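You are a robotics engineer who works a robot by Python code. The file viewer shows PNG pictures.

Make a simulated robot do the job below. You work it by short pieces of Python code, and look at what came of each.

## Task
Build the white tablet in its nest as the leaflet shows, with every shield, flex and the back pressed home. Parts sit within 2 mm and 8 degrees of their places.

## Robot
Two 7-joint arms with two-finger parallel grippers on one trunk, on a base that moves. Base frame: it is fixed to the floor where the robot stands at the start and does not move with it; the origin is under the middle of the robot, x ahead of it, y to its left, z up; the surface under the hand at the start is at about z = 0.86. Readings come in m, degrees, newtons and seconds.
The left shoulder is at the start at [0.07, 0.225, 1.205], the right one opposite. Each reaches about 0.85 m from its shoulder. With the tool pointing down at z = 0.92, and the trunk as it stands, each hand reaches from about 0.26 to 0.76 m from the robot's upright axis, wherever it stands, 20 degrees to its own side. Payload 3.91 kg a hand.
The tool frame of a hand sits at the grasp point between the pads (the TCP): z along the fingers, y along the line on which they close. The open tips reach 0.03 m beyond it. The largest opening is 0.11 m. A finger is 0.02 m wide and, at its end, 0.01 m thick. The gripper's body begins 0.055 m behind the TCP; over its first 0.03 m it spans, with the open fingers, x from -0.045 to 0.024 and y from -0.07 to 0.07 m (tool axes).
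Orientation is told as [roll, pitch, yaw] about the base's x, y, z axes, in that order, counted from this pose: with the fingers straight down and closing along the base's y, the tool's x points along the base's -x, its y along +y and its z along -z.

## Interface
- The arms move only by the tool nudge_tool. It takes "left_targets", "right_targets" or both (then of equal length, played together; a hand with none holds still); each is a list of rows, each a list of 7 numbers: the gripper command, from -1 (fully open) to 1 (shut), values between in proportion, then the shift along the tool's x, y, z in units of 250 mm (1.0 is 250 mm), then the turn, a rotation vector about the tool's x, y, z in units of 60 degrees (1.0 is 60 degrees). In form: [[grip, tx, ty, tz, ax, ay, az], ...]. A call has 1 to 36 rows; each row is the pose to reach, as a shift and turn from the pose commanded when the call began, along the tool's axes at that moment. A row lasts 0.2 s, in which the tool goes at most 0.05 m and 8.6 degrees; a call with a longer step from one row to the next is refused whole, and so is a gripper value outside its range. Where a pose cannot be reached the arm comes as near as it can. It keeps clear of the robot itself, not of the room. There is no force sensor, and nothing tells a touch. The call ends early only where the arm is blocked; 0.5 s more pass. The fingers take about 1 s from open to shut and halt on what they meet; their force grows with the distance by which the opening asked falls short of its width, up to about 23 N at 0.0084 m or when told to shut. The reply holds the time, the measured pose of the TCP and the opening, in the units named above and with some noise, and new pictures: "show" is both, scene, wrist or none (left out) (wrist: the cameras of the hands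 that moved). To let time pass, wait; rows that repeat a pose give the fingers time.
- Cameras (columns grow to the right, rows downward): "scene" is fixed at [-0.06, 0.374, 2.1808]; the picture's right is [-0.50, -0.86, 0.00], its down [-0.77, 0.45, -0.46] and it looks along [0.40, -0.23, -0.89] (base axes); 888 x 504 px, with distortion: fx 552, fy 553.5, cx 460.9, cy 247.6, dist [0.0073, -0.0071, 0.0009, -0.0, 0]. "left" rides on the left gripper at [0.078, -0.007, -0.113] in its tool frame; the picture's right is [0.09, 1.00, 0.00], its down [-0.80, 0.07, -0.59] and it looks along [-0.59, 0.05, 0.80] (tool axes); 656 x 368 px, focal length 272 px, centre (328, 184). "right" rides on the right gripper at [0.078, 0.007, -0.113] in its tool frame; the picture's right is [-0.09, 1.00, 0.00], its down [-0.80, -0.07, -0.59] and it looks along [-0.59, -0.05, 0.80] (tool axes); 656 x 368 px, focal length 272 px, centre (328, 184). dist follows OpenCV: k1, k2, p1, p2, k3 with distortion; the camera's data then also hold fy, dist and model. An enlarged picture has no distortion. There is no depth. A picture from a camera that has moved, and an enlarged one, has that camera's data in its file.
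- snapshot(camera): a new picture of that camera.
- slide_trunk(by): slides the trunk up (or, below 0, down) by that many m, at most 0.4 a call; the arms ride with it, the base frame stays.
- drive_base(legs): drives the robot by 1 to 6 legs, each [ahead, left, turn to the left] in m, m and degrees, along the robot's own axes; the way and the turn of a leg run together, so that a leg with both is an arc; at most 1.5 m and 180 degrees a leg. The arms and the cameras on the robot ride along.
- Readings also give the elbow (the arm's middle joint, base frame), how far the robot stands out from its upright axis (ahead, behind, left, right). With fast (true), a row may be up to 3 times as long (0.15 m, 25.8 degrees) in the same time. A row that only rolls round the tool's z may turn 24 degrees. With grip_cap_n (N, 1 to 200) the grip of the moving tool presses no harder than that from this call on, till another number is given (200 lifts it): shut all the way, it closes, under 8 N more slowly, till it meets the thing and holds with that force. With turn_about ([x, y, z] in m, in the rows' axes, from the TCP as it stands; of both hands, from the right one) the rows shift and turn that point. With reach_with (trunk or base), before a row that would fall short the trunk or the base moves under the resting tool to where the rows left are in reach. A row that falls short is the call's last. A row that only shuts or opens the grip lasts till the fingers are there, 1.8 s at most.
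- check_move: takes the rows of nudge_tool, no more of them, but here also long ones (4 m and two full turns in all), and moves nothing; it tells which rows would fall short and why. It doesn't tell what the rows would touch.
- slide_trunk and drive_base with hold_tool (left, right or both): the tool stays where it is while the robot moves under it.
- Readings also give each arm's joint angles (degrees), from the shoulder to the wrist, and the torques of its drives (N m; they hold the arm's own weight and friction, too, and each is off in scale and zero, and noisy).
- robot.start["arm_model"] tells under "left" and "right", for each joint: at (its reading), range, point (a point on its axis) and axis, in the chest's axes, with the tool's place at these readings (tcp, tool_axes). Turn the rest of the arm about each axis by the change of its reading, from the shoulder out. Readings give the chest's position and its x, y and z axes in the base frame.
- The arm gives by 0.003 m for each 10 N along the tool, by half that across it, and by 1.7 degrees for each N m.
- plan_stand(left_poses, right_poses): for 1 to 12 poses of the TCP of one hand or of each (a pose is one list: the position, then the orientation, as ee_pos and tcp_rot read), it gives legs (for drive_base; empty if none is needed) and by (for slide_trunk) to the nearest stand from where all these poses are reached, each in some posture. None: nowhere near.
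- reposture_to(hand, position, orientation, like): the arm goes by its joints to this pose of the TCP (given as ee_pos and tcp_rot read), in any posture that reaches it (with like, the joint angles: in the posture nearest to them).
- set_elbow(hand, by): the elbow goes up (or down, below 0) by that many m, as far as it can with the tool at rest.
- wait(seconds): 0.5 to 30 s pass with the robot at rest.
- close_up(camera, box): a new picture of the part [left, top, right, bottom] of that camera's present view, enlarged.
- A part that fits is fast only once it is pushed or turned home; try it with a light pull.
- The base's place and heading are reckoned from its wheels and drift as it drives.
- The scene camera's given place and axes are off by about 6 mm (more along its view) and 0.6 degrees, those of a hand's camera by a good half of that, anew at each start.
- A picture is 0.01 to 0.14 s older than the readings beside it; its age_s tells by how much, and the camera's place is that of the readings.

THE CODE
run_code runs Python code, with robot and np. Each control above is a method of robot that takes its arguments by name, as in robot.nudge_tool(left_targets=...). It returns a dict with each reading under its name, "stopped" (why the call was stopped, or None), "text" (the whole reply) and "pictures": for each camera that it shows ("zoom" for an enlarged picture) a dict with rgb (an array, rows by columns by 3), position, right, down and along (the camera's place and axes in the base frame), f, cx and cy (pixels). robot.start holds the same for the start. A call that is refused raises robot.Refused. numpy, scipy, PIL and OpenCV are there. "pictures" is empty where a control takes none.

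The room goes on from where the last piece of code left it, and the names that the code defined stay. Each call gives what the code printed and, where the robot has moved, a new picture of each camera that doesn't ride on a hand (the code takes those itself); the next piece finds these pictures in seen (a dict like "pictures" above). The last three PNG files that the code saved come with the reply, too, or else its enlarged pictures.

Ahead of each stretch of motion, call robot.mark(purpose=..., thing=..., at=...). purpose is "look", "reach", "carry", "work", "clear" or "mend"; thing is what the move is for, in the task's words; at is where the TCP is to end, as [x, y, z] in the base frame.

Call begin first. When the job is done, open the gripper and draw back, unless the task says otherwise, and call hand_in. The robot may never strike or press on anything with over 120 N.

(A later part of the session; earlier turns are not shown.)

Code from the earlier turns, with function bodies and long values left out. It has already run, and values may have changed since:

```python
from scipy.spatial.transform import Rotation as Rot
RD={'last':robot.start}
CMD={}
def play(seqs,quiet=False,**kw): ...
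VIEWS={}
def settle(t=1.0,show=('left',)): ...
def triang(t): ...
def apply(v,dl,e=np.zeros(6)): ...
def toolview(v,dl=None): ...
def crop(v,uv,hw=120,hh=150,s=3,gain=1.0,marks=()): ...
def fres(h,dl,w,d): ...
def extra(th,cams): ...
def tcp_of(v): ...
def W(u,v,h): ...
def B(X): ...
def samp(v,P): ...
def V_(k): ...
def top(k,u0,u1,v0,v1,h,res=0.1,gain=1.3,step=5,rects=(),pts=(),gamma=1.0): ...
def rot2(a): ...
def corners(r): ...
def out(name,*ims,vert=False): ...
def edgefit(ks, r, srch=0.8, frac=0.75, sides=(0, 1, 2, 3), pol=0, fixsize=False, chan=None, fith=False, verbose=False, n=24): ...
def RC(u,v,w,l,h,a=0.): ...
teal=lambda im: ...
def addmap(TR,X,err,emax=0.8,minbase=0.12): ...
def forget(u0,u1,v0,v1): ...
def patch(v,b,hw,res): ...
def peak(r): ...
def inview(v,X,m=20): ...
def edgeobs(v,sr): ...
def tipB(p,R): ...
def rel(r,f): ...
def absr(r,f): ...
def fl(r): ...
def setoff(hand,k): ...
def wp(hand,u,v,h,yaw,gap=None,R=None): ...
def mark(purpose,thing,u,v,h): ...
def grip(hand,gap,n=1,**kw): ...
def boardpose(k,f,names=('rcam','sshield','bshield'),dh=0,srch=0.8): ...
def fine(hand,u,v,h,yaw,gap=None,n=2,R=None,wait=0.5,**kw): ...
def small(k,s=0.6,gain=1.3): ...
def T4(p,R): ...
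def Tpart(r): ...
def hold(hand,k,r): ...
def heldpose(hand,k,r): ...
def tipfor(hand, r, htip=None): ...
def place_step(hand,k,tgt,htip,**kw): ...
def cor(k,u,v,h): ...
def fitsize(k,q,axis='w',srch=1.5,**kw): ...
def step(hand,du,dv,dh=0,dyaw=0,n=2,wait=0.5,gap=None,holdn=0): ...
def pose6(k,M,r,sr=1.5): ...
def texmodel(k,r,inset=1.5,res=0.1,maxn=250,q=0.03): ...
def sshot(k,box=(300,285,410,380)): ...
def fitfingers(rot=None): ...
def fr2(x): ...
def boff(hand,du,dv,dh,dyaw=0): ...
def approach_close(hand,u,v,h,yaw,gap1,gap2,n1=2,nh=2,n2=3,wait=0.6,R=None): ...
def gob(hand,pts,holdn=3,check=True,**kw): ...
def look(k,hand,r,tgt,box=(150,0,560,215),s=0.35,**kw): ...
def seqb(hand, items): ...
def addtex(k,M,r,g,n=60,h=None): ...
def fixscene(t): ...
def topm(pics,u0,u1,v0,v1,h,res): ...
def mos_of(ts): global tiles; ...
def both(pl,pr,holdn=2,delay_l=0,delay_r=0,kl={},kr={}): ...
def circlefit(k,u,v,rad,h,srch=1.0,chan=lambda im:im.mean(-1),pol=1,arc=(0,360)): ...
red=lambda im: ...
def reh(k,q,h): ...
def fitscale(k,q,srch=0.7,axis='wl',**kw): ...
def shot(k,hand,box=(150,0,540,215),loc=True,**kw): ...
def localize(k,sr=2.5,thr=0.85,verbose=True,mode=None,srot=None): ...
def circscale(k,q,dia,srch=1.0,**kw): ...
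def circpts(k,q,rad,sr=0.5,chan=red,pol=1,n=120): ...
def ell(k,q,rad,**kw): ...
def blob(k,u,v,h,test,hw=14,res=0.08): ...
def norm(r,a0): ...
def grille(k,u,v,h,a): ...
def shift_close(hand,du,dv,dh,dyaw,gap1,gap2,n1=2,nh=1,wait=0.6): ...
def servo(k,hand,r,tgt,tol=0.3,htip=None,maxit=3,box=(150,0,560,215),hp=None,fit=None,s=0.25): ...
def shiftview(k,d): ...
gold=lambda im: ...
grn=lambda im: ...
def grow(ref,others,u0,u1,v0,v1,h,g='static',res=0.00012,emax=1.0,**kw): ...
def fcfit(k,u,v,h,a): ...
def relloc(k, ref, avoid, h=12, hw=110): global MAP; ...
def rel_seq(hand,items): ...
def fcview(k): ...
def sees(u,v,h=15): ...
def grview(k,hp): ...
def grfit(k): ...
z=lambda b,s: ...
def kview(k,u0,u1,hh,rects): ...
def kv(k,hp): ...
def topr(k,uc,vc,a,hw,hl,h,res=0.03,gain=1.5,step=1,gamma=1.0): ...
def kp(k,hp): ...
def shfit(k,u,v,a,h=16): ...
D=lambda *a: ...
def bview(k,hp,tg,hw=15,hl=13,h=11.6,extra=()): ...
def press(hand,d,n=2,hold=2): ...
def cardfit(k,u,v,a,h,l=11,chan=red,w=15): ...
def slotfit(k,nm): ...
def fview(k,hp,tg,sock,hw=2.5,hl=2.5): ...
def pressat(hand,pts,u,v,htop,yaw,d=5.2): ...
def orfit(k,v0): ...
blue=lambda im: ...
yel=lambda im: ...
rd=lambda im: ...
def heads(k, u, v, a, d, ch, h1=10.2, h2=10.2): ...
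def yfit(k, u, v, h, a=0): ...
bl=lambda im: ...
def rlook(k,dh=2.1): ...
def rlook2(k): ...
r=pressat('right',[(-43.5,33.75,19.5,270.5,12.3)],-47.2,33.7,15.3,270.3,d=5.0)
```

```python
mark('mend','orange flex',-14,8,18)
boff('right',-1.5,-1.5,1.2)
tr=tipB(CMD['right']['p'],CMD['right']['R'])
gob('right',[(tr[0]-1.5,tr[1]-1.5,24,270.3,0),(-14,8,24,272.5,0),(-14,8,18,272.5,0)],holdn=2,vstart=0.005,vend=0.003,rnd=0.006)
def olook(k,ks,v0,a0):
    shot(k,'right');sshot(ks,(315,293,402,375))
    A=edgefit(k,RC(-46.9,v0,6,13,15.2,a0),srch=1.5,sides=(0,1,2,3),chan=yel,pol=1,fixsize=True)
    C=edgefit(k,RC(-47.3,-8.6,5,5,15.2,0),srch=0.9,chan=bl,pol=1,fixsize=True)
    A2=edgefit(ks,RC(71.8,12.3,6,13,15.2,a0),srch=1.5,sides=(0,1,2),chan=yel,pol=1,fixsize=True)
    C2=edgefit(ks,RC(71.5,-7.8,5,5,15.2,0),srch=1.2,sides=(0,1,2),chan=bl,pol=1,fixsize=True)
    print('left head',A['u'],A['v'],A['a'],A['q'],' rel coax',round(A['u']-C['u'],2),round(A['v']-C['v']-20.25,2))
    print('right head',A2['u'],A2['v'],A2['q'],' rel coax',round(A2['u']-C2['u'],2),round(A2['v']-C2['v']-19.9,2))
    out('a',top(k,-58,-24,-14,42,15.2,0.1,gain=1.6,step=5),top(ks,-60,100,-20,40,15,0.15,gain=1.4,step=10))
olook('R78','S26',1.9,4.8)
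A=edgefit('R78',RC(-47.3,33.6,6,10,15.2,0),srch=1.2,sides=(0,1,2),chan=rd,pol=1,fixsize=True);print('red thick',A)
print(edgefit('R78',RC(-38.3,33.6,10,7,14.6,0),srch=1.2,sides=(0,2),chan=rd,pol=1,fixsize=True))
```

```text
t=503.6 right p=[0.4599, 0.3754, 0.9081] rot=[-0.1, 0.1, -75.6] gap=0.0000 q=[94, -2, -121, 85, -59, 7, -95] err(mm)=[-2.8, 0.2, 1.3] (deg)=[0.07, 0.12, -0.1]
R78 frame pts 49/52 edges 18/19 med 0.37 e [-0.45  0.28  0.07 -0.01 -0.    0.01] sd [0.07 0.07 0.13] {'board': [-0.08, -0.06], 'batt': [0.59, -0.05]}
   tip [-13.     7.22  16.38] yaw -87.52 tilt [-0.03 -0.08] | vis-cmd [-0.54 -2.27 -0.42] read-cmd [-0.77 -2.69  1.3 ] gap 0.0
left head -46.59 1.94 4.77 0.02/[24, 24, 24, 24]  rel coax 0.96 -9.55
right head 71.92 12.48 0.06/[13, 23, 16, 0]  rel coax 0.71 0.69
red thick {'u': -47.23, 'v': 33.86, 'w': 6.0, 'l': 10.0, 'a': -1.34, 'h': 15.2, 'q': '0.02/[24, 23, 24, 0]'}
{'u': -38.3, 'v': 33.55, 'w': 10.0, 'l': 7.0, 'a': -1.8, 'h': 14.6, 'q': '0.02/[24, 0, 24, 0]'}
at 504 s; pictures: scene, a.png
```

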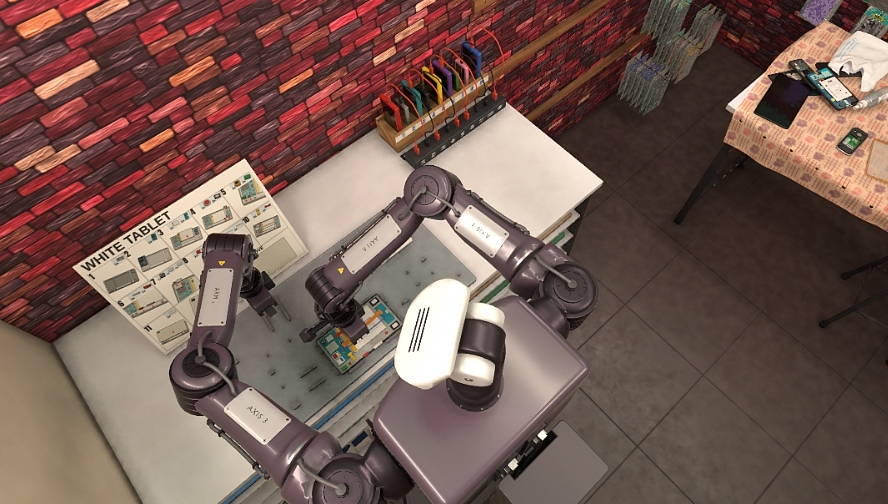

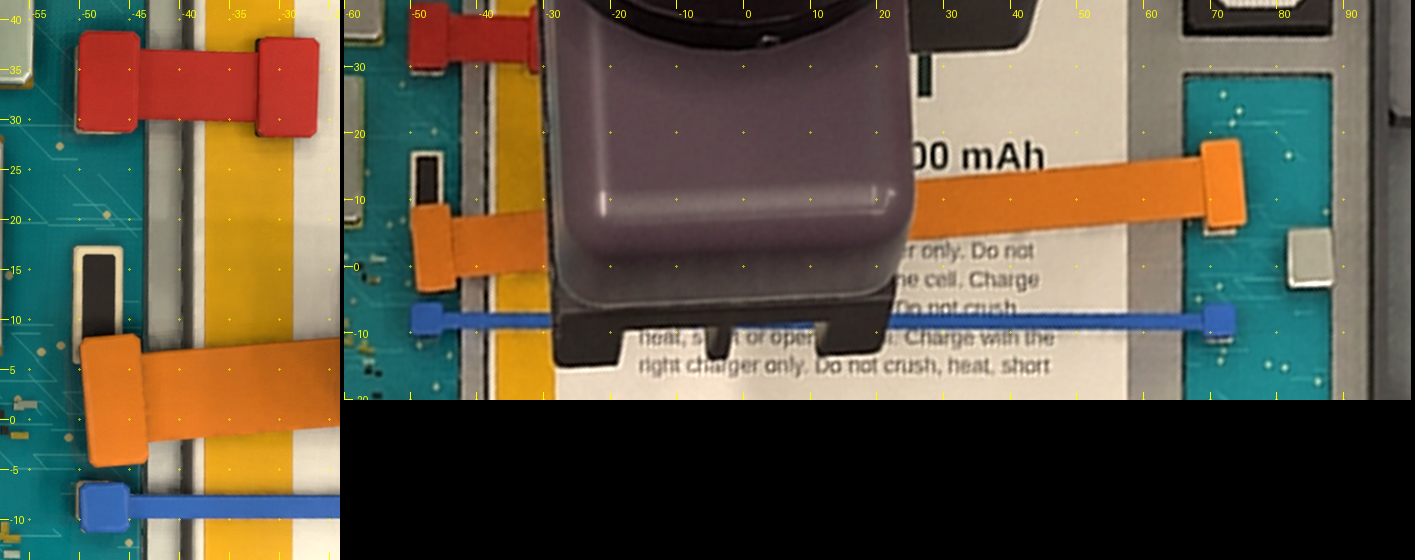

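```python
mark('mend','orange flex',-13.5,12,15)
step('right',0,0,-2.7,n=2,wait=0.5)
olook('R79','S27',1.9,4.8)
```

```text
t=504.3 right p=[0.461, 0.377, 0.9051] rot=[-0.1, 0.1, -75.6] gap=0.0000 q=[94, -3, -121, 84, -59, 7, -95] err(mm)=[-1.7, 1.8, 1.0] (deg)=[0.07, 0.12, -0.1]
extra time 0.3
R79 frame pts 51/55 edges 18/18 med 0.34 e [-0.4  -0.02  0.29 -0.01  0.    0.04] sd [0.07 0.07 0.12] {'board': [-0.06, -0.07], 'batt': [0.61, -0.04]}
   tip [-13.9    7.33  14.74] yaw -87.50 tilt [-0.05 -0.12] | vis-cmd [-1.46 -2.15  0.64] read-cmd [-1.87 -1.13  1.1 ] gap 0.0
left head -46.67 2.19 4.72 0.02/[24, 24, 24, 24]  rel coax 0.89 -9.29
right head 71.82 12.59 0.05/[16, 24, 15, 0]  rel coax 0.47 0.84
at 505 s; pictures: scene, a.png
```

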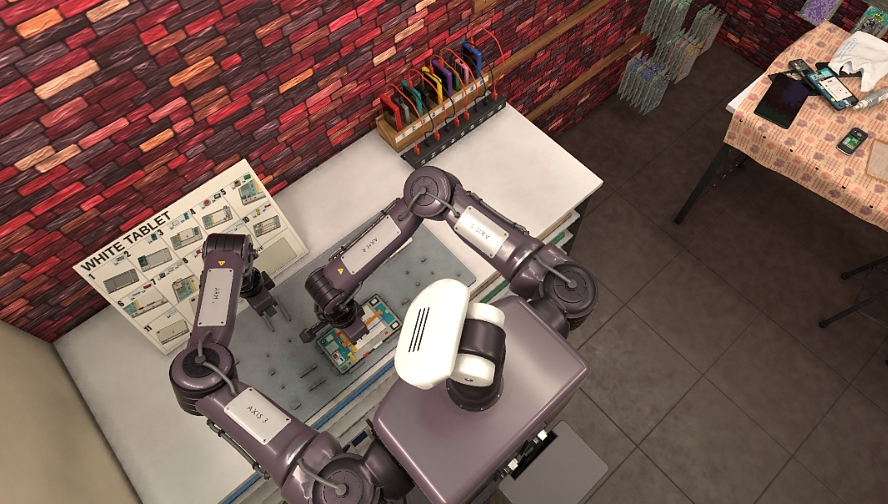

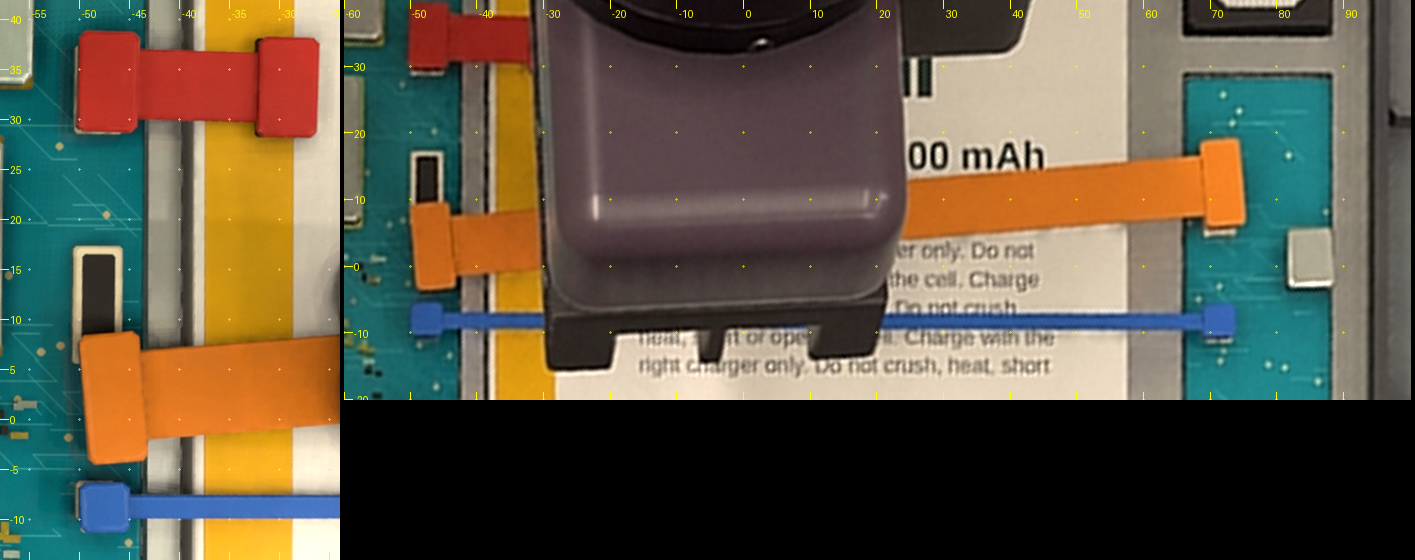

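```python
step('right',-0.2,4.5,-0.2,dyaw=-3.4,n=3,wait=0.5)
A=None
def findv(k):
    v=VIEWS[k];vs=np.arange(-6,24,0.1);im=samp(v,W(np.full_like(vs,-47.0)[None],vs[None],15.2)).astype(float)[0];m=(im[:,0]-im[:,2])>60
    return vs[m].mean()
def olook(k,ks):
    shot(k,'right');sshot(ks,(315,293,402,375));v0=findv(k);a0=np.degrees((12.2-v0)/119)
    out('a',top(k,-58,-24,-14,42,15.2,0.1,gain=1.6,step=5),top(ks,-60,100,-20,40,15,0.15,gain=1.4,step=10))
    A=edgefit(k,RC(-47.1,v0,6,13,15.2,a0),srch=1.5,sides=(0,1,2,3),chan=yel,pol=1,fixsize=True)
    C=edgefit(k,RC(-47.3,-8.6,5,5,15.2,0),srch=0.9,chan=bl,pol=1,fixsize=True)
    A2=edgefit(ks,RC(71.8,12.3,6,13,15.2,a0),srch=2.5,sides=(0,1,2),chan=yel,pol=1,fixsize=True)
    C2=edgefit(ks,RC(71.5,-7.8,5,5,15.2,0),srch=1.2,sides=(0,1,2),chan=bl,pol=1,fixsize=True)
    print('left head',A['u'],A['v'],A['a'],A['q'],' rel coax',round(A['u']-C['u'],2),round(A['v']-C['v']-20.25,2))
    print('right head',A2['u'],A2['v'],A2['q'],' rel coax',round(A2['u']-C2['u'],2),round(A2['v']-C2['v']-19.9,2))
olook('R80','S28')
```

```text
t=505.6 right p=[0.4645, 0.3776, 0.9044] rot=[-0.3, -0.1, -78.9] gap=0.0000 q=[94, -3, -121, 83, -60, 7, -92] err(mm)=[-2.6, 1.3, 0.5] (deg)=[-0.16, 0.28, -0.0]
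extra time 0.2
R80 frame pts 56/62 edges 19/19 med 0.44 e [-1.24  0.03  0.37  0.    0.01  0.01] sd [0.07 0.06 0.11] {'board': [-0.1, -0.04], 'batt': [0.63, -0.01]}
   tip [-14.42  11.64  14.54] yaw -90.89 tilt [-0.3  -0.24] | vis-cmd [-1.84 -2.2   0.64] read-cmd [-1.87 -2.21  0.4 ] gap 0.0
left head -47.26 4.67 3.68 0.02/[24, 24, 24, 24]  rel coax 0.32 -6.84
right head 71.46 12.83 0.07/[18, 24, 15, 0]  rel coax 0.21 1.09
at 507 s; pictures: scene, a.png
```

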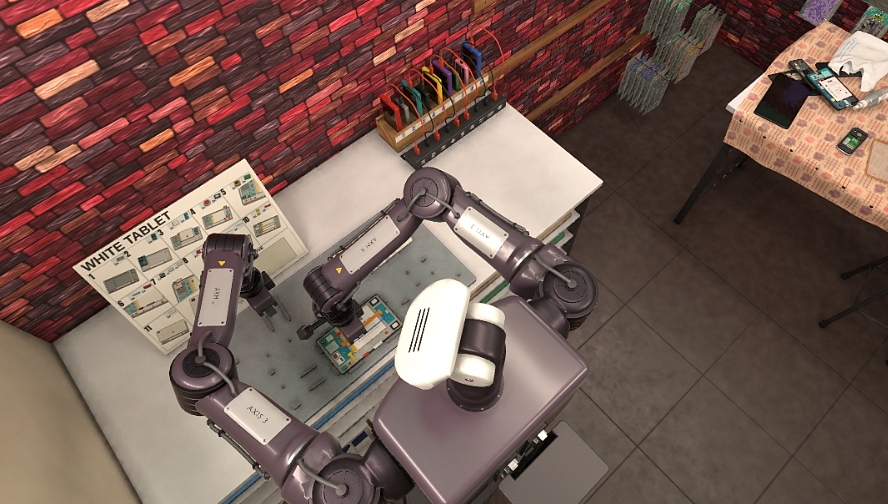

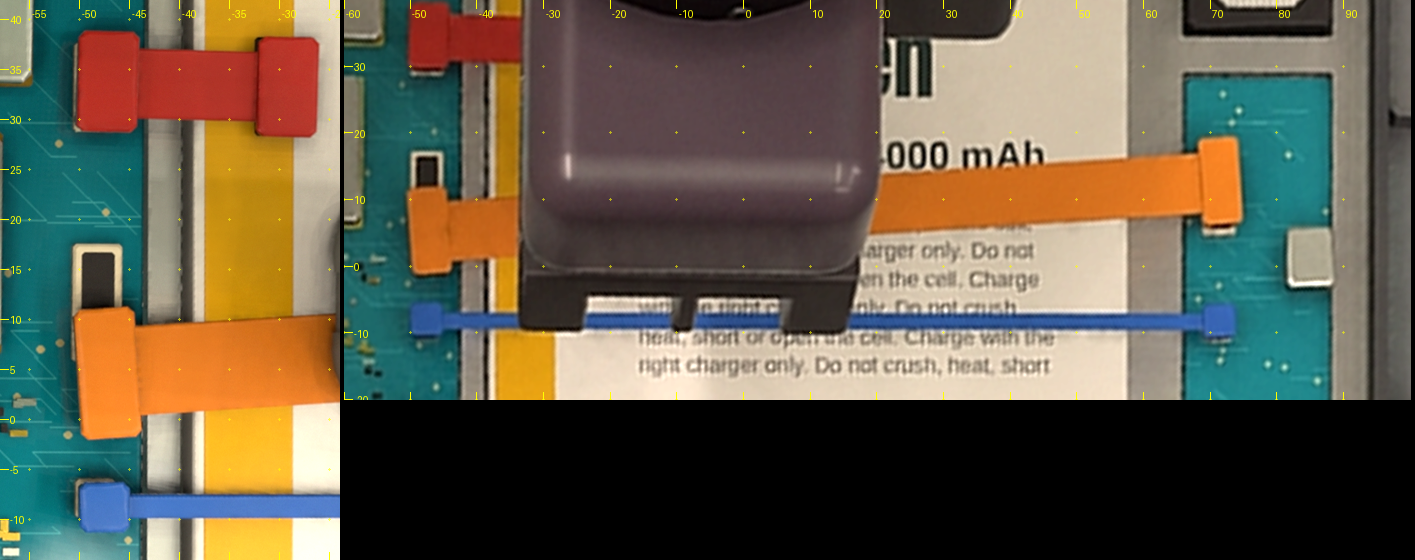

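```python
c=CMD['right'];Rz=lambda a:Rot.from_euler('z',a,degrees=True).as_matrix()
sq=[(c['p']+D(0,0,-0.7),c['R'],c['g'])]+[(c['p']+D(0,3.6*s,-0.7),Rz(-3.0*s)@c['R'],c['g']) for s in (0.33,0.67,1)]
play({'right':sq});settle(0.5,())
olook('R81','S29')
```

```text
t=508.2 right p=[0.4686, 0.3787, 0.9057] rot=[0.1, -0.1, -81.7] gap=0.0000 q=[93, -3, -120, 82, -60, 7, -90] err(mm)=[-2.0, 1.6, 2.5] (deg)=[-0.08, -0.11, 0.2]
R81 frame pts 54/59 edges 21/21 med 0.32 e [ 0.09 -0.44 -0.23 -0.01 -0.   -0.03] sd [0.07 0.07 0.11] {'board': [-0.13, 0.07], 'batt': [0.59, -0.03]}
   tip [-14.6   15.23  14.44] yaw -93.78 tilt [-0.04 -0.13] | vis-cmd [-1.96 -2.34  1.24] read-cmd [-2.09 -1.06  2.5 ] gap 0.0
left head -47.51 7.97 3.53 0.02/[24, 24, 24, 24]  rel coax 0.18 -3.76
right head 71.37 11.61 0.08/[13, 18, 2, 0]  rel coax 0.3 -0.57
at 518 s; pictures: scene, a.png
```

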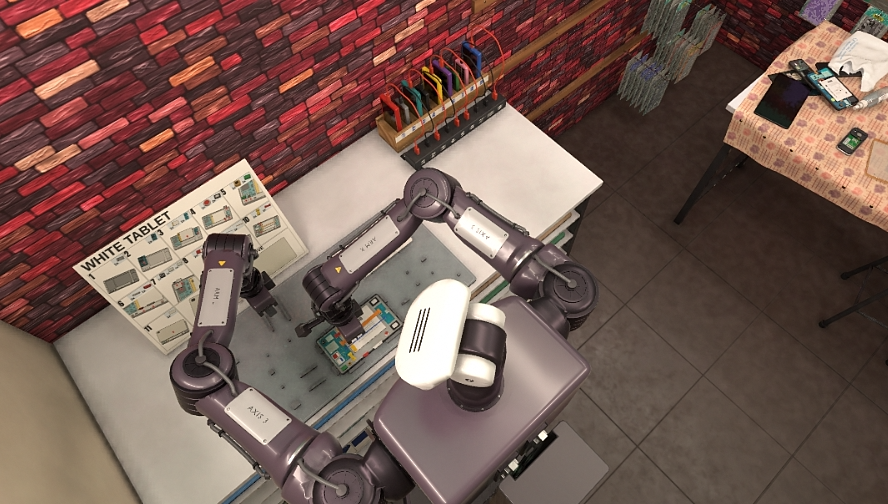

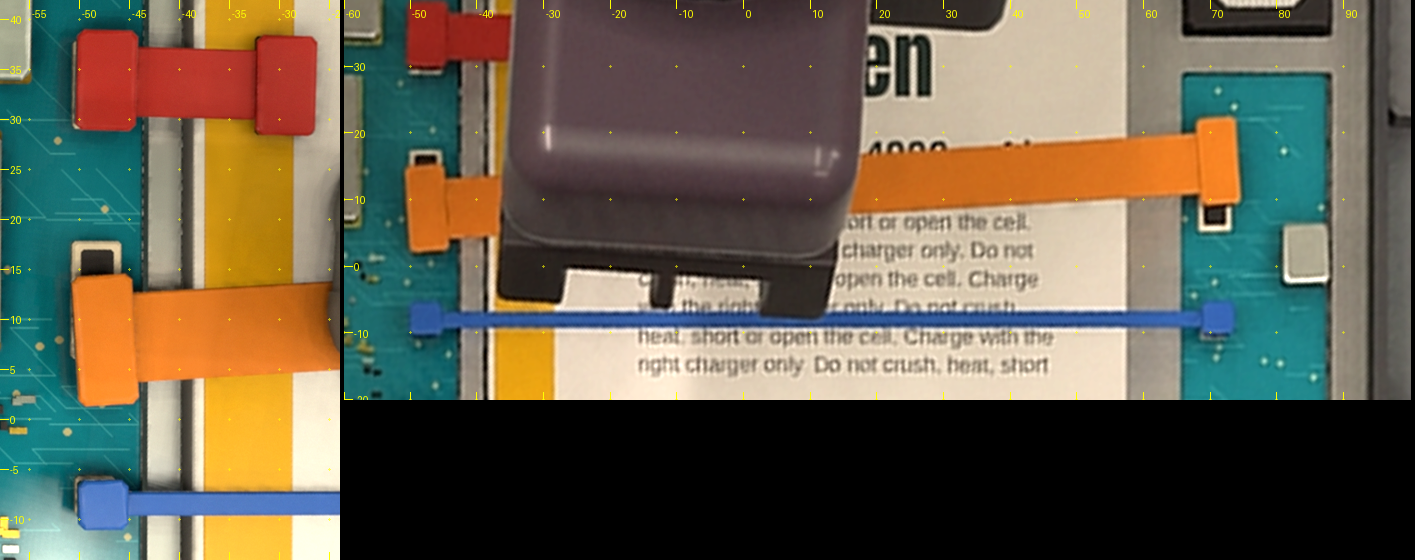

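```python
mark('mend','orange flex',12,11.7,16.5)
boff('right',-1.6,-2.1,0.3)
tr=tipB(CMD['right']['p'],CMD['right']['R'])
gob('right',[(tr[0]-1.6,tr[1]-2.1,21,266.3,0),(12,11.7,22,270.3,14),(12,11.7,17,270.3,14)],holdn=2,vstart=0.004,vend=0.003,rnd=0.006)
def olook(k,ks):
    shot(k,'right');sshot(ks,(315,293,402,375));v0=findv(k)
    v=VIEWS[ks];vs=np.arange(0,26,0.1);im=samp(v,W(np.full_like(vs,71.5)[None],vs[None],15.2)).astype(float)[0];v1=vs[(im[:,0]-im[:,2])>90].mean();a0=np.degrees((v1-v0)/119)
    out('a',small(k,0.27,1.1),top(ks,-60,100,-20,40,15,0.17,gain=1.4,step=10))
    A=edgefit(k,RC(-47.3,v0,6,13,15.2,a0),srch=1.5,sides=(0,1,2),chan=yel,pol=1,fixsize=True)
    C=edgefit(k,RC(-47.3,-8.6,5,5,15.2,0),srch=0.9,chan=bl,pol=1,fixsize=True)
    A2=edgefit(ks,RC(71.5,v1,6,13,15.2,a0),srch=1.5,sides=(0,1,2),chan=yel,pol=1,fixsize=True)
    C2=edgefit(ks,RC(71.3,-7.8,5,5,15.2,0),srch=1.2,sides=(0,1,2),chan=bl,pol=1,fixsize=True)
    print('left head',A['u'],A['v'],A['a'],A['q'],' rel coax',round(A['u']-C['u'],2),round(A['v']-C['v']-20.25,2))
    print('right head',A2['u'],A2['v'],A2['q'],' rel coax',round(A2['u']-C2['u'],2),round(A2['v']-C2['v']-19.9,2))
    print('coax strip',edgefit(k,RC(-20,-8.8,40,2.4,14.6,0),srch=0.9,chan=blue,pol=1,sides=(0,2)))
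    print('orange strip',edgefit(k,RC(-22,v0+25.3*np.radians(a0),36,9,14.6,a0),srch=0.9,chan=yel,pol=1,sides=(0,2)))
olook('R82','S30')
```

```text
t=520.2 right p=[0.4709, 0.3502, 0.9061] rot=[0.3, 0.0, -77.8] gap=0.0138 q=[95, 2, -122, 88, -59, 5, -94] err(mm)=[-1.4, -0.4, -0.6] (deg)=[0.06, -0.29, -0.1]
R82 frame pts 47/54 edges 11/12 med 0.23 e [-1.24  2.17 -0.44 -0.01 -0.01  0.03] sd [0.1  0.07 0.16] {'board': [0.02, -0.07], 'batt': [0.51, -0.01]}
   tip [13.02 11.58 15.57] yaw -89.77 tilt [0.15 0.04] | vis-cmd [-0.55 -2.3  -1.13] read-cmd [ 0.06 -1.47 -0.6 ] gap 13.8
left head -47.28 7.68 3.75 0.01/[24, 23, 24, 0]  rel coax 0.18 -3.8
right head 71.39 15.57 0.06/[12, 23, 16, 0]  rel coax 0.13 3.63
coax strip {'u': -20.0, 'v': -8.77, 'w': 40.0, 'l': 2.35, 'a': 0.01, 'h': 14.6, 'q': '0.01/[24, 0, 24, 0]'}
orange strip {'u': -21.99, 'v': 9.17, 'w': 36.0, 'l': 8.92, 'a': 3.51, 'h': 14.6, 'q': '0.01/[24, 0, 24, 0]'}
at 520 s; pictures: scene, a.png
```

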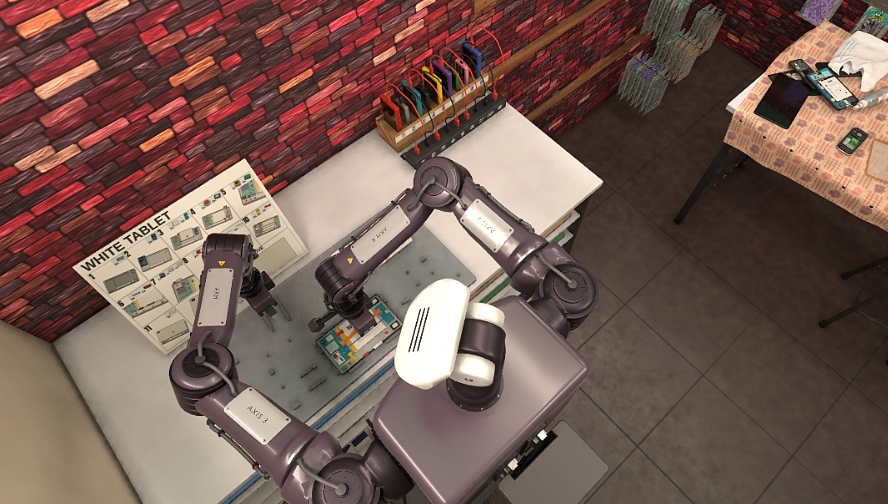

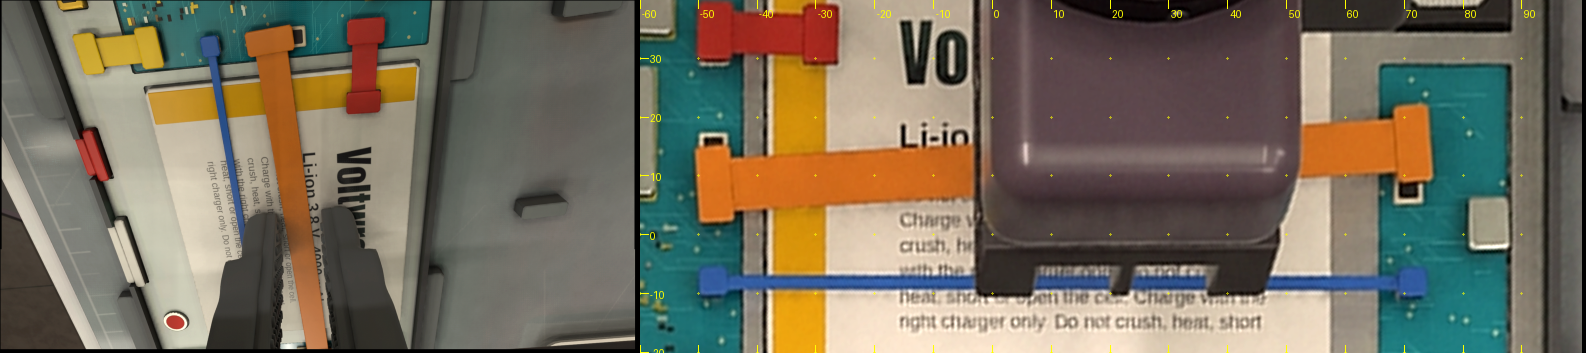

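```python
step('right',0,0,-2.3,dyaw=-0.2,n=1,wait=0.5)
olook('R83','S31')
```

```text
t=520.7 right p=[0.4709, 0.3502, 0.9049] rot=[0.3, 0.0, -77.8] gap=0.0138 q=[94, 2, -122, 88, -58, 5, -94] err(mm)=[-1.4, -0.4, 0.5] (deg)=[0.06, -0.29, 0.1]
extra time 0.3
R83 frame pts 49/55 edges 11/11 med 0.25 e [-0.6   0.55 -0.04 -0.01 -0.01  0.09] sd [0.09 0.07 0.15] {'board': [0.03, -0.06], 'batt': [0.49, -0.01]}
   tip [13.14 12.03 13.92] yaw -89.81 tilt [0.21 0.08] | vis-cmd [-0.42 -1.89 -0.48] read-cmd [-0.04 -1.45  0.5 ] gap 13.8
left head -47.28 7.69 3.8 0.02/[24, 23, 24, 0]  rel coax 0.19 -3.81
right head 71.38 15.59 0.06/[15, 21, 16, 0]  rel coax 0.09 3.67
coax strip {'u': -20.0, 'v': -8.75, 'w': 40.0, 'l': 2.35, 'a': 0.02, 'h': 14.6, 'q': '0.01/[24, 0, 24, 0]'}
orange strip {'u': -21.99, 'v': 9.17, 'w': 36.0, 'l': 8.92, 'a': 3.5, 'h': 14.6, 'q': '0.01/[24, 0, 24, 0]'}
at 524 s; pictures: scene, a.png
```

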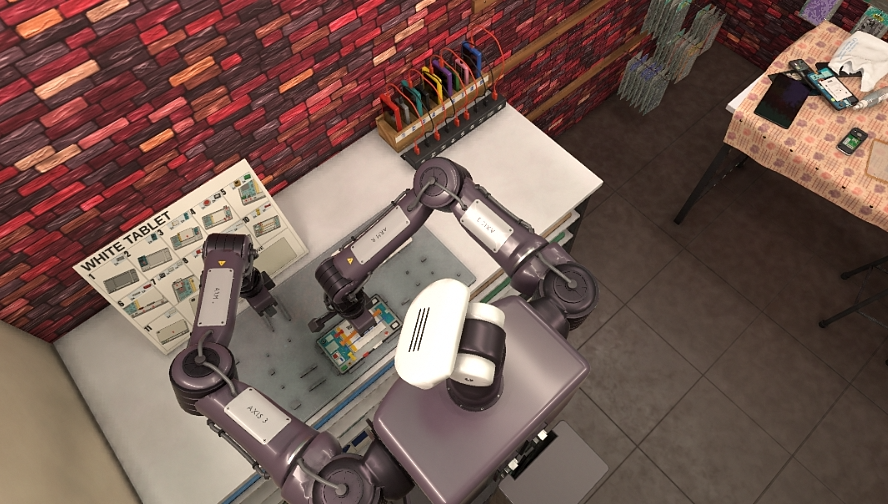

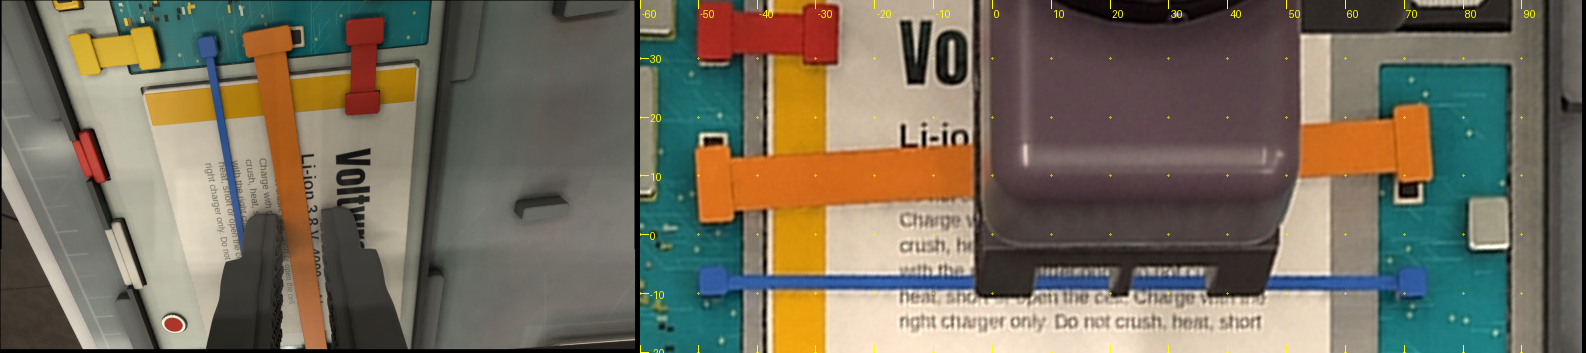

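```python
shift_close('right',0,-0.45,0,0,14,8.5,n1=1,nh=0)
olook('R84','S32')
```

```text
t=526.4 right p=[0.4697, 0.3496, 0.9039] rot=[0.2, -0.1, -77.7] gap=0.0097 q=[94, 2, -122, 88, -59, 5, -94] err(mm)=[-2.2, -0.9, -0.5] (deg)=[-0.06, -0.22, 0.2]
R84 frame pts 46/55 edges 8/11 med 0.33 e [-1.07  0.66  0.65 -0.01 -0.01 -0.05] sd [0.11 0.07 0.17] {'board': [-0.09, -0.25], 'batt': [0.31, 0.15]}
   tip [12.66 10.8  13.92] yaw -89.77 tilt [ 0.08 -0.07] | vis-cmd [-0.98 -2.59 -0.48] read-cmd [ 0.4  -2.32 -0.5 ] gap 9.7
left head -47.42 7.62 3.41 0.02/[24, 23, 24, 0]  rel coax 0.23 -3.66
right head 71.24 14.91 0.07/[16, 24, 14, 0]  rel coax 0.18 3.5
coax strip {'u': -20.0, 'v': -9.07, 'w': 40.0, 'l': 2.35, 'a': -0.23, 'h': 14.6, 'q': '0.01/[24, 0, 24, 0]'}
orange strip {'u': -21.99, 'v': 8.95, 'w': 36.0, 'l': 8.92, 'a': 3.13, 'h': 14.6, 'q': '0.01/[24, 0, 24, 0]'}
at 530 s; pictures: scene, a.png
```

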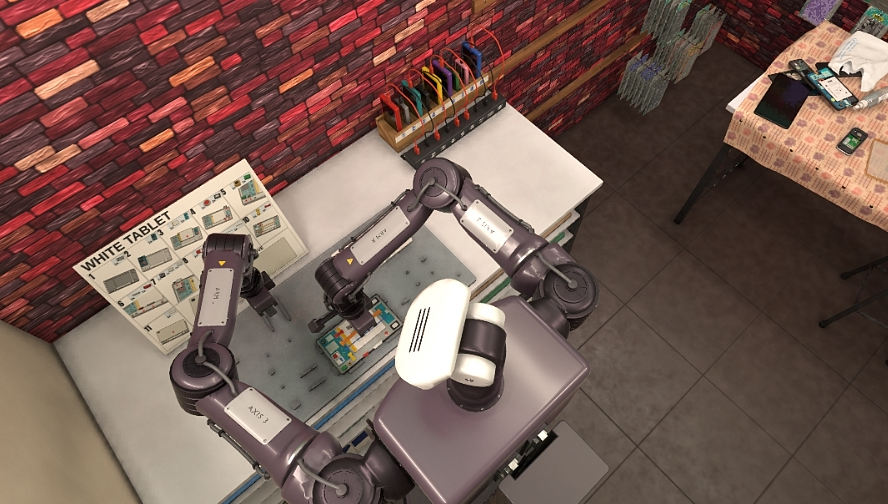

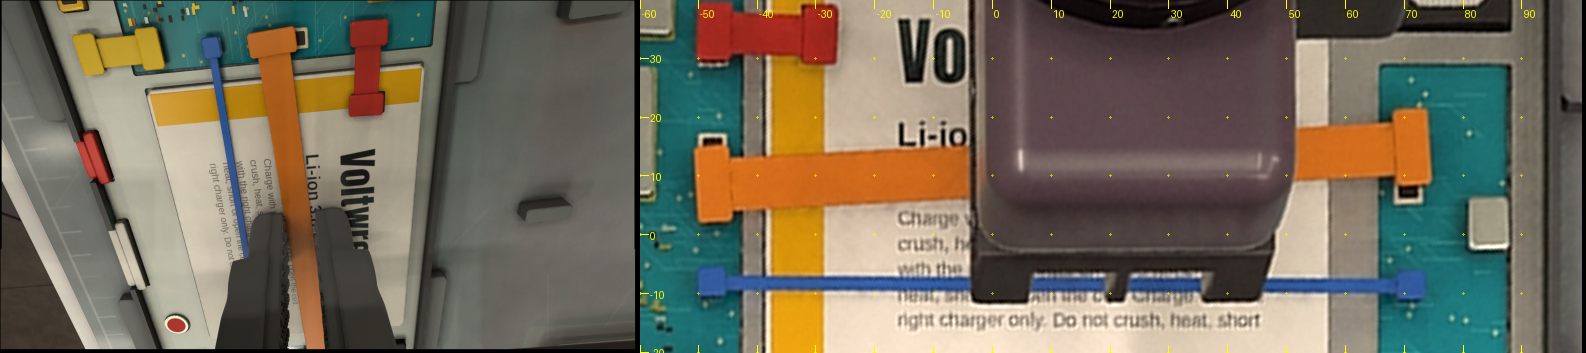

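```python
grip('right',5.3);settle(0.6,('right',))
olook('R85','S33')
```

```text
t=530.9 right p=[0.4697, 0.3497, 0.9042] rot=[0.0, 0.0, -77.4] gap=0.0085 q=[94, 2, -122, 88, -59, 6, -94] err(mm)=[-2.2, -0.8, -0.2] (deg)=[0.0, 0.0, 0.5]
t=531.8 right p=[0.4698, 0.3498, 0.9042] rot=[0.0, 0.0, -77.4] gap=0.0085 q=[94, 2, -122, 87, -59, 6, -94] err(mm)=[-2.1, -0.7, -0.2] (deg)=[0.0, 0.0, 0.5]
R85 frame pts 39/49 edges 8/11 med 0.32 e [-1.11  0.61  0.49 -0.01 -0.01 -0.08] sd [0.12 0.08 0.17] {'board': [-0.11, -0.21], 'batt': [0.28, 0.08]}
   tip [12.62 10.77 14.13] yaw -89.53 tilt [-0.04 -0.11] | vis-cmd [-1.03 -2.56 -0.27] read-cmd [ 0.22 -2.18 -0.2 ] gap 8.5
left head -47.4 7.98 2.97 0.02/[24, 23, 24, 0]  rel coax 0.23 -3.32
right head 71.29 14.66 0.07/[15, 24, 13, 0]  rel coax 0.21 3.14
coax strip {'u': -20.0, 'v': -9.09, 'w': 40.0, 'l': 2.36, 'a': -0.29, 'h': 14.6, 'q': '0.01/[24, 0, 24, 0]'}
orange strip {'u': -21.99, 'v': 9.15, 'w': 36.0, 'l': 8.93, 'a': 2.75, 'h': 14.6, 'q': '0.00/[24, 0, 24, 0]'}
at 533 s; pictures: scene, a.png
```

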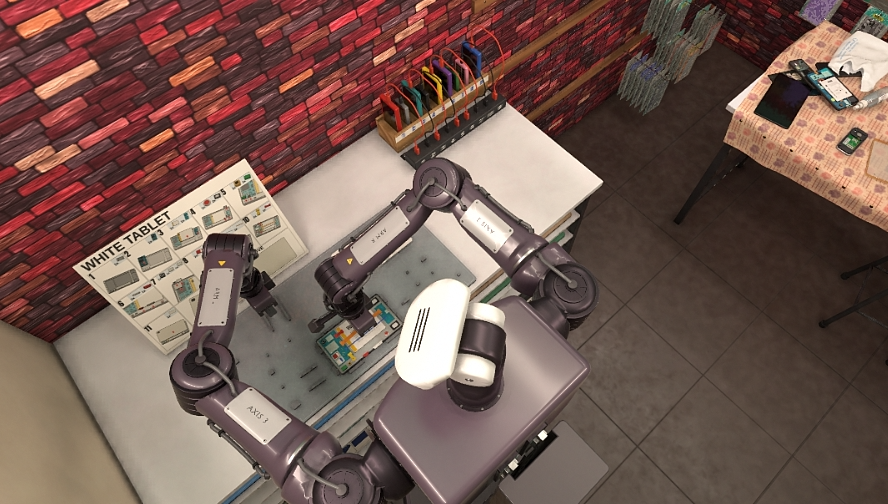

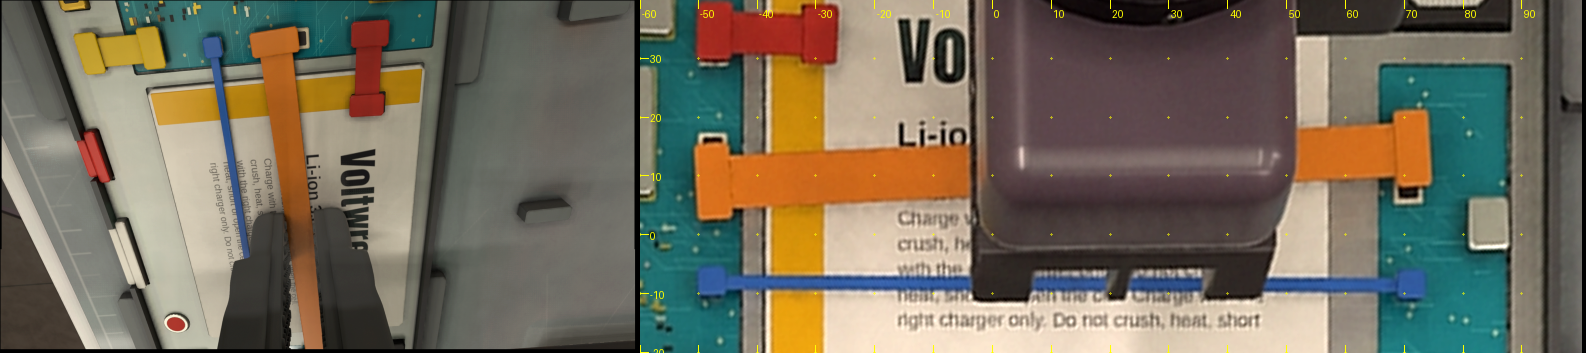

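```python
step('right',0,2.4,0.2,dyaw=-0.3,n=3,wait=0.5)
print(RD['last']['right_finger_gap'],RD['last']['right_joint torques'])
olook('R86','S34')
```

```text
t=533.6 right p=[0.4726, 0.3519, 0.9038] rot=[-0.1, -0.1, -78.0] gap=0.0086 q=[94, 2, -122, 86, -59, 6, -94] err(mm)=[-1.6, 0.9, -0.8] (deg)=[-0.12, 0.08, 0.2]
extra time 1.2
0.0086 [15.59, -0.15, 6.77, -0.66, 0.09, 0.19, 0.05]
R86 frame pts 36/42 edges 8/11 med 0.42 e [-1.17  0.56  0.17 -0.01 -0.02 -0.07] sd [0.1  0.07 0.23] {'board': [0.2, -0.16], 'batt': [0.14, -0.13]}
   tip [11.9  14.44 14.26] yaw -89.97 tilt [ 0.02 -0.08] | vis-cmd [-1.74 -1.32 -0.34] read-cmd [-1.48 -1.56 -0.9 ] gap 8.6
left head -47.82 14.24 0.25 0.04/[24, 23, 24, 0]  rel coax -0.61 2.82
right head 70.89 15.61 0.07/[3, 22, 11, 0]  rel coax -0.58 2.97
coax strip {'u': -20.0, 'v': -8.58, 'w': 40.0, 'l': 2.36, 'a': 0.29, 'h': 14.6, 'q': '0.01/[24, 0, 24, 0]'}
orange strip {'u': -22.0, 'v': 14.33, 'w': 36.0, 'l': 8.96, 'a': 0.26, 'h': 14.6, 'q': '0.00/[24, 0, 24, 0]'}
at 536 s; pictures: scene, a.png
```

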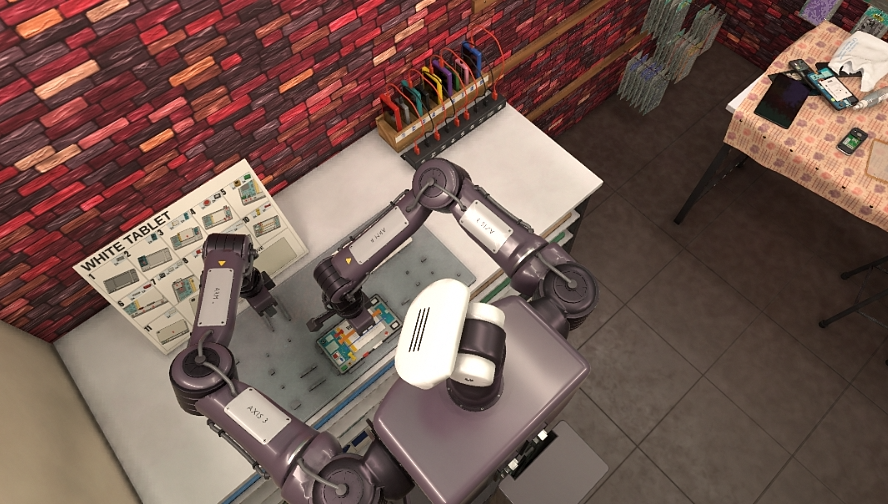

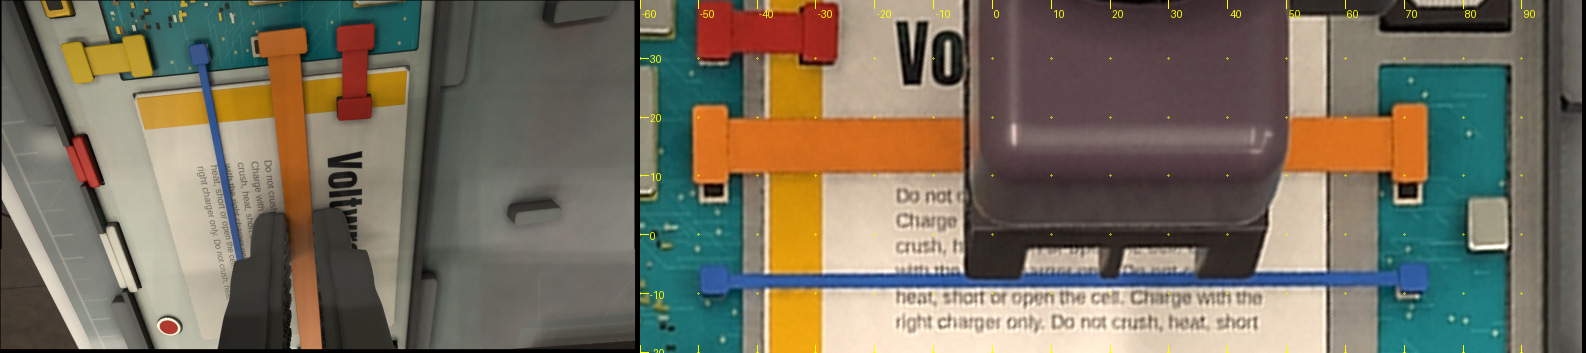

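```python
step('right',0.5,-2.6,0,dyaw=-0.2,n=3,wait=0.5)
print(RD['last']['right_finger_gap'],RD['last']['right_joint torques'])
olook('R87','S35')
```

```text
t=537.2 right p=[0.4715, 0.3507, 0.905] rot=[-0.2, -0.1, -78.5] gap=0.0086 q=[94, 2, -122, 87, -59, 6, -94] err(mm)=[-0.3, 0.8, 0.4] (deg)=[-0.14, 0.18, -0.1]
extra time 2.3
0.0086 [16.72, -0.23, 7.06, -1.21, -0.07, 0.06, 0.05]
R87 frame pts 36/40 edges 9/12 med 0.27 e [ 0.38  0.15  0.65 -0.01 -0.01  0.  ] sd [0.09 0.07 0.19] {'board': [0.2, -0.0], 'batt': [0.17, -0.47]}
   tip [13.45 11.43 14.96] yaw -90.46 tilt [-0.18 -0.22] | vis-cmd [-0.76 -1.63  0.36] read-cmd [-0.84  0.18  0.5 ] gap 8.6
left head -46.19 11.68 -0.25 0.04/[24, 23, 24, 0]  rel coax 1.03 0.12
right head 72.57 12.41 0.06/[7, 23, 10, 0]  rel coax 1.14 -0.27
coax strip {'u': -20.0, 'v': -8.56, 'w': 40.0, 'l': 2.35, 'a': 0.27, 'h': 14.6, 'q': '0.01/[24, 0, 24, 0]'}
orange strip {'u': -22.0, 'v': 11.6, 'w': 36.0, 'l': 9.02, 'a': -0.22, 'h': 14.6, 'q': '0.00/[24, 0, 24, 0]'}
at 538 s; pictures: scene, a.png
```

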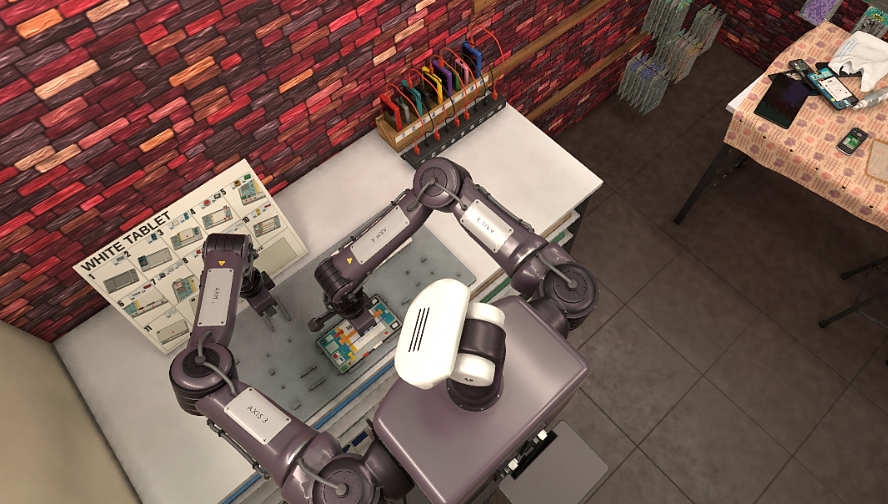

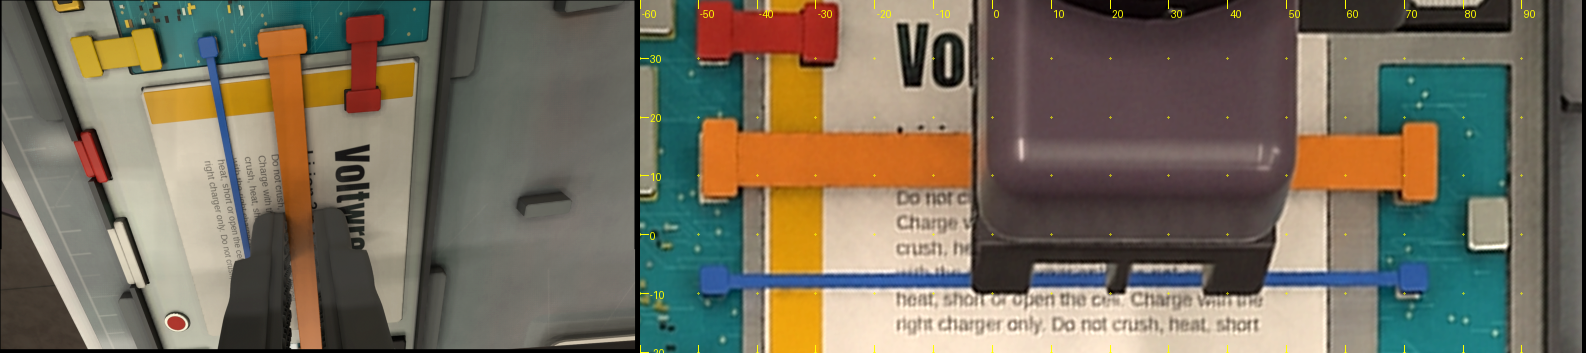

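```python
play({'right':rel_seq('right',[(-0.8,0.1,-0.3,None),(-0.8,0.1,-1.6,None)])});settle(0.5,())
olook('R88','S36')
```

```text
t=538.3 right p=[0.4708, 0.3523, 0.905] rot=[-0.2, -0.1, -78.5] gap=0.0086 q=[94, 2, -122, 87, -59, 6, -94] err(mm)=[-0.9, 1.6, 2.0] (deg)=[-0.14, 0.18, -0.1]
R88 frame pts 38/42 edges 11/11 med 0.27 e [-2.07  0.39  1.11 -0.01 -0.01 -0.08] sd [0.09 0.07 0.16] {'board': [0.23, 0.08], 'batt': [0.14, -0.35]}
   tip [12.03 12.27 14.01] yaw -90.43 tilt [-0.1  -0.07] | vis-cmd [-1.31 -0.93  1.01] read-cmd [-1.59 -0.51  2.  ] gap 8.6
left head -47.73 12.53 -0.17 0.04/[24, 23, 24, 0]  rel coax -0.52 0.89
right head 71.06 13.08 0.06/[14, 24, 10, 0]  rel coax -0.43 0.37
coax strip {'u': -20.0, 'v': -8.58, 'w': 40.0, 'l': 2.35, 'a': 0.25, 'h': 14.6, 'q': '0.01/[24, 0, 24, 0]'}
orange strip {'u': -22.0, 'v': 12.43, 'w': 36.0, 'l': 8.95, 'a': -0.18, 'h': 14.6, 'q': '0.00/[24, 0, 24, 0]'}
at 541 s; pictures: scene, a.png
```

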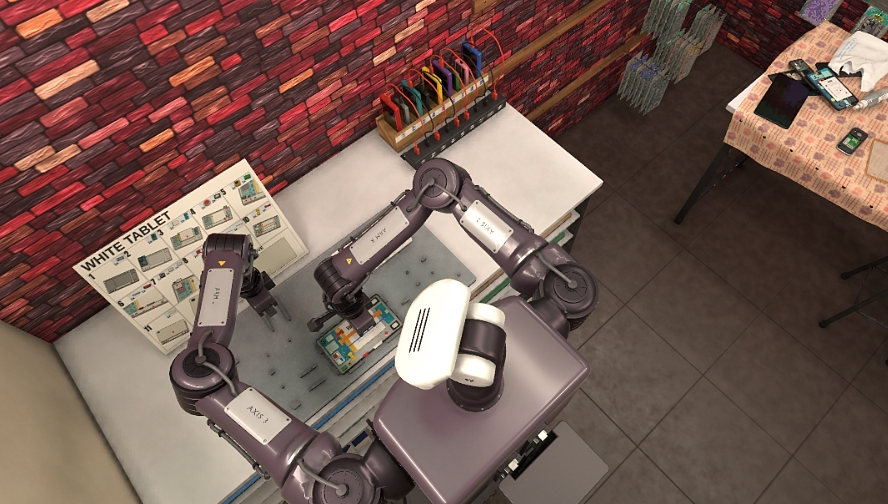

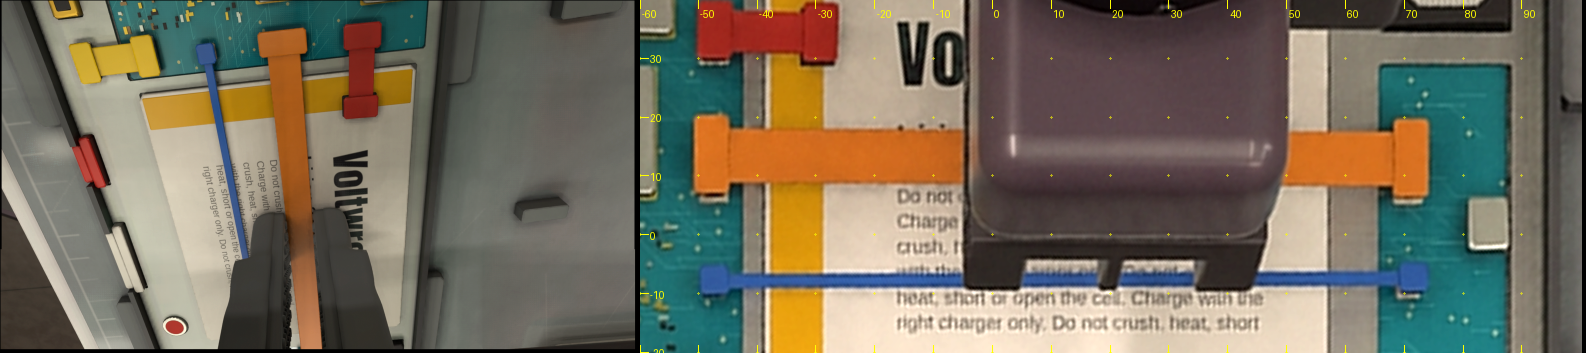

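```python
mark('clear','orange flex',12,12.2,14)
grip('right',13.0);settle(0.5,())
olook('R89','S37')
```

```text
t=542.2 right p=[0.4716, 0.3508, 0.905] rot=[-0.1, 0.0, -78.5] gap=0.0136 q=[94, 2, -122, 87, -59, 6, -94] err(mm)=[-0.1, 0.1, 2.0] (deg)=[-0.02, 0.1, -0.1]
R89 frame pts 30/37 edges 11/11 med 0.36 e [-0.8   0.77  0.79 -0.01 -0.   -0.  ] sd [0.1  0.07 0.16] {'board': [-0.12, -0.41], 'batt': [0.36, -0.34]}
   tip [12.5  13.97 13.79] yaw -90.37 tilt [-0.02 -0.08] | vis-cmd [-0.84  0.73  0.79] read-cmd [-0.06 -0.52  2.1 ] gap 13.7
left head -47.62 12.51 0.11 0.00/[24, 24, 24, 0]  rel coax 0.01 1.4
right head 71.37 11.6 0.07/[18, 23, 12, 0]  rel coax 0.54 -1.25
coax strip {'u': -20.0, 'v': -9.21, 'w': 40.0, 'l': 2.36, 'a': -0.17, 'h': 14.6, 'q': '0.01/[24, 0, 24, 0]'}
orange strip {'u': -22.0, 'v': 12.4, 'w': 36.0, 'l': 8.91, 'a': -0.08, 'h': 14.6, 'q': '0.01/[24, 0, 24, 0]'}
at 548 s; pictures: scene, a.png
```

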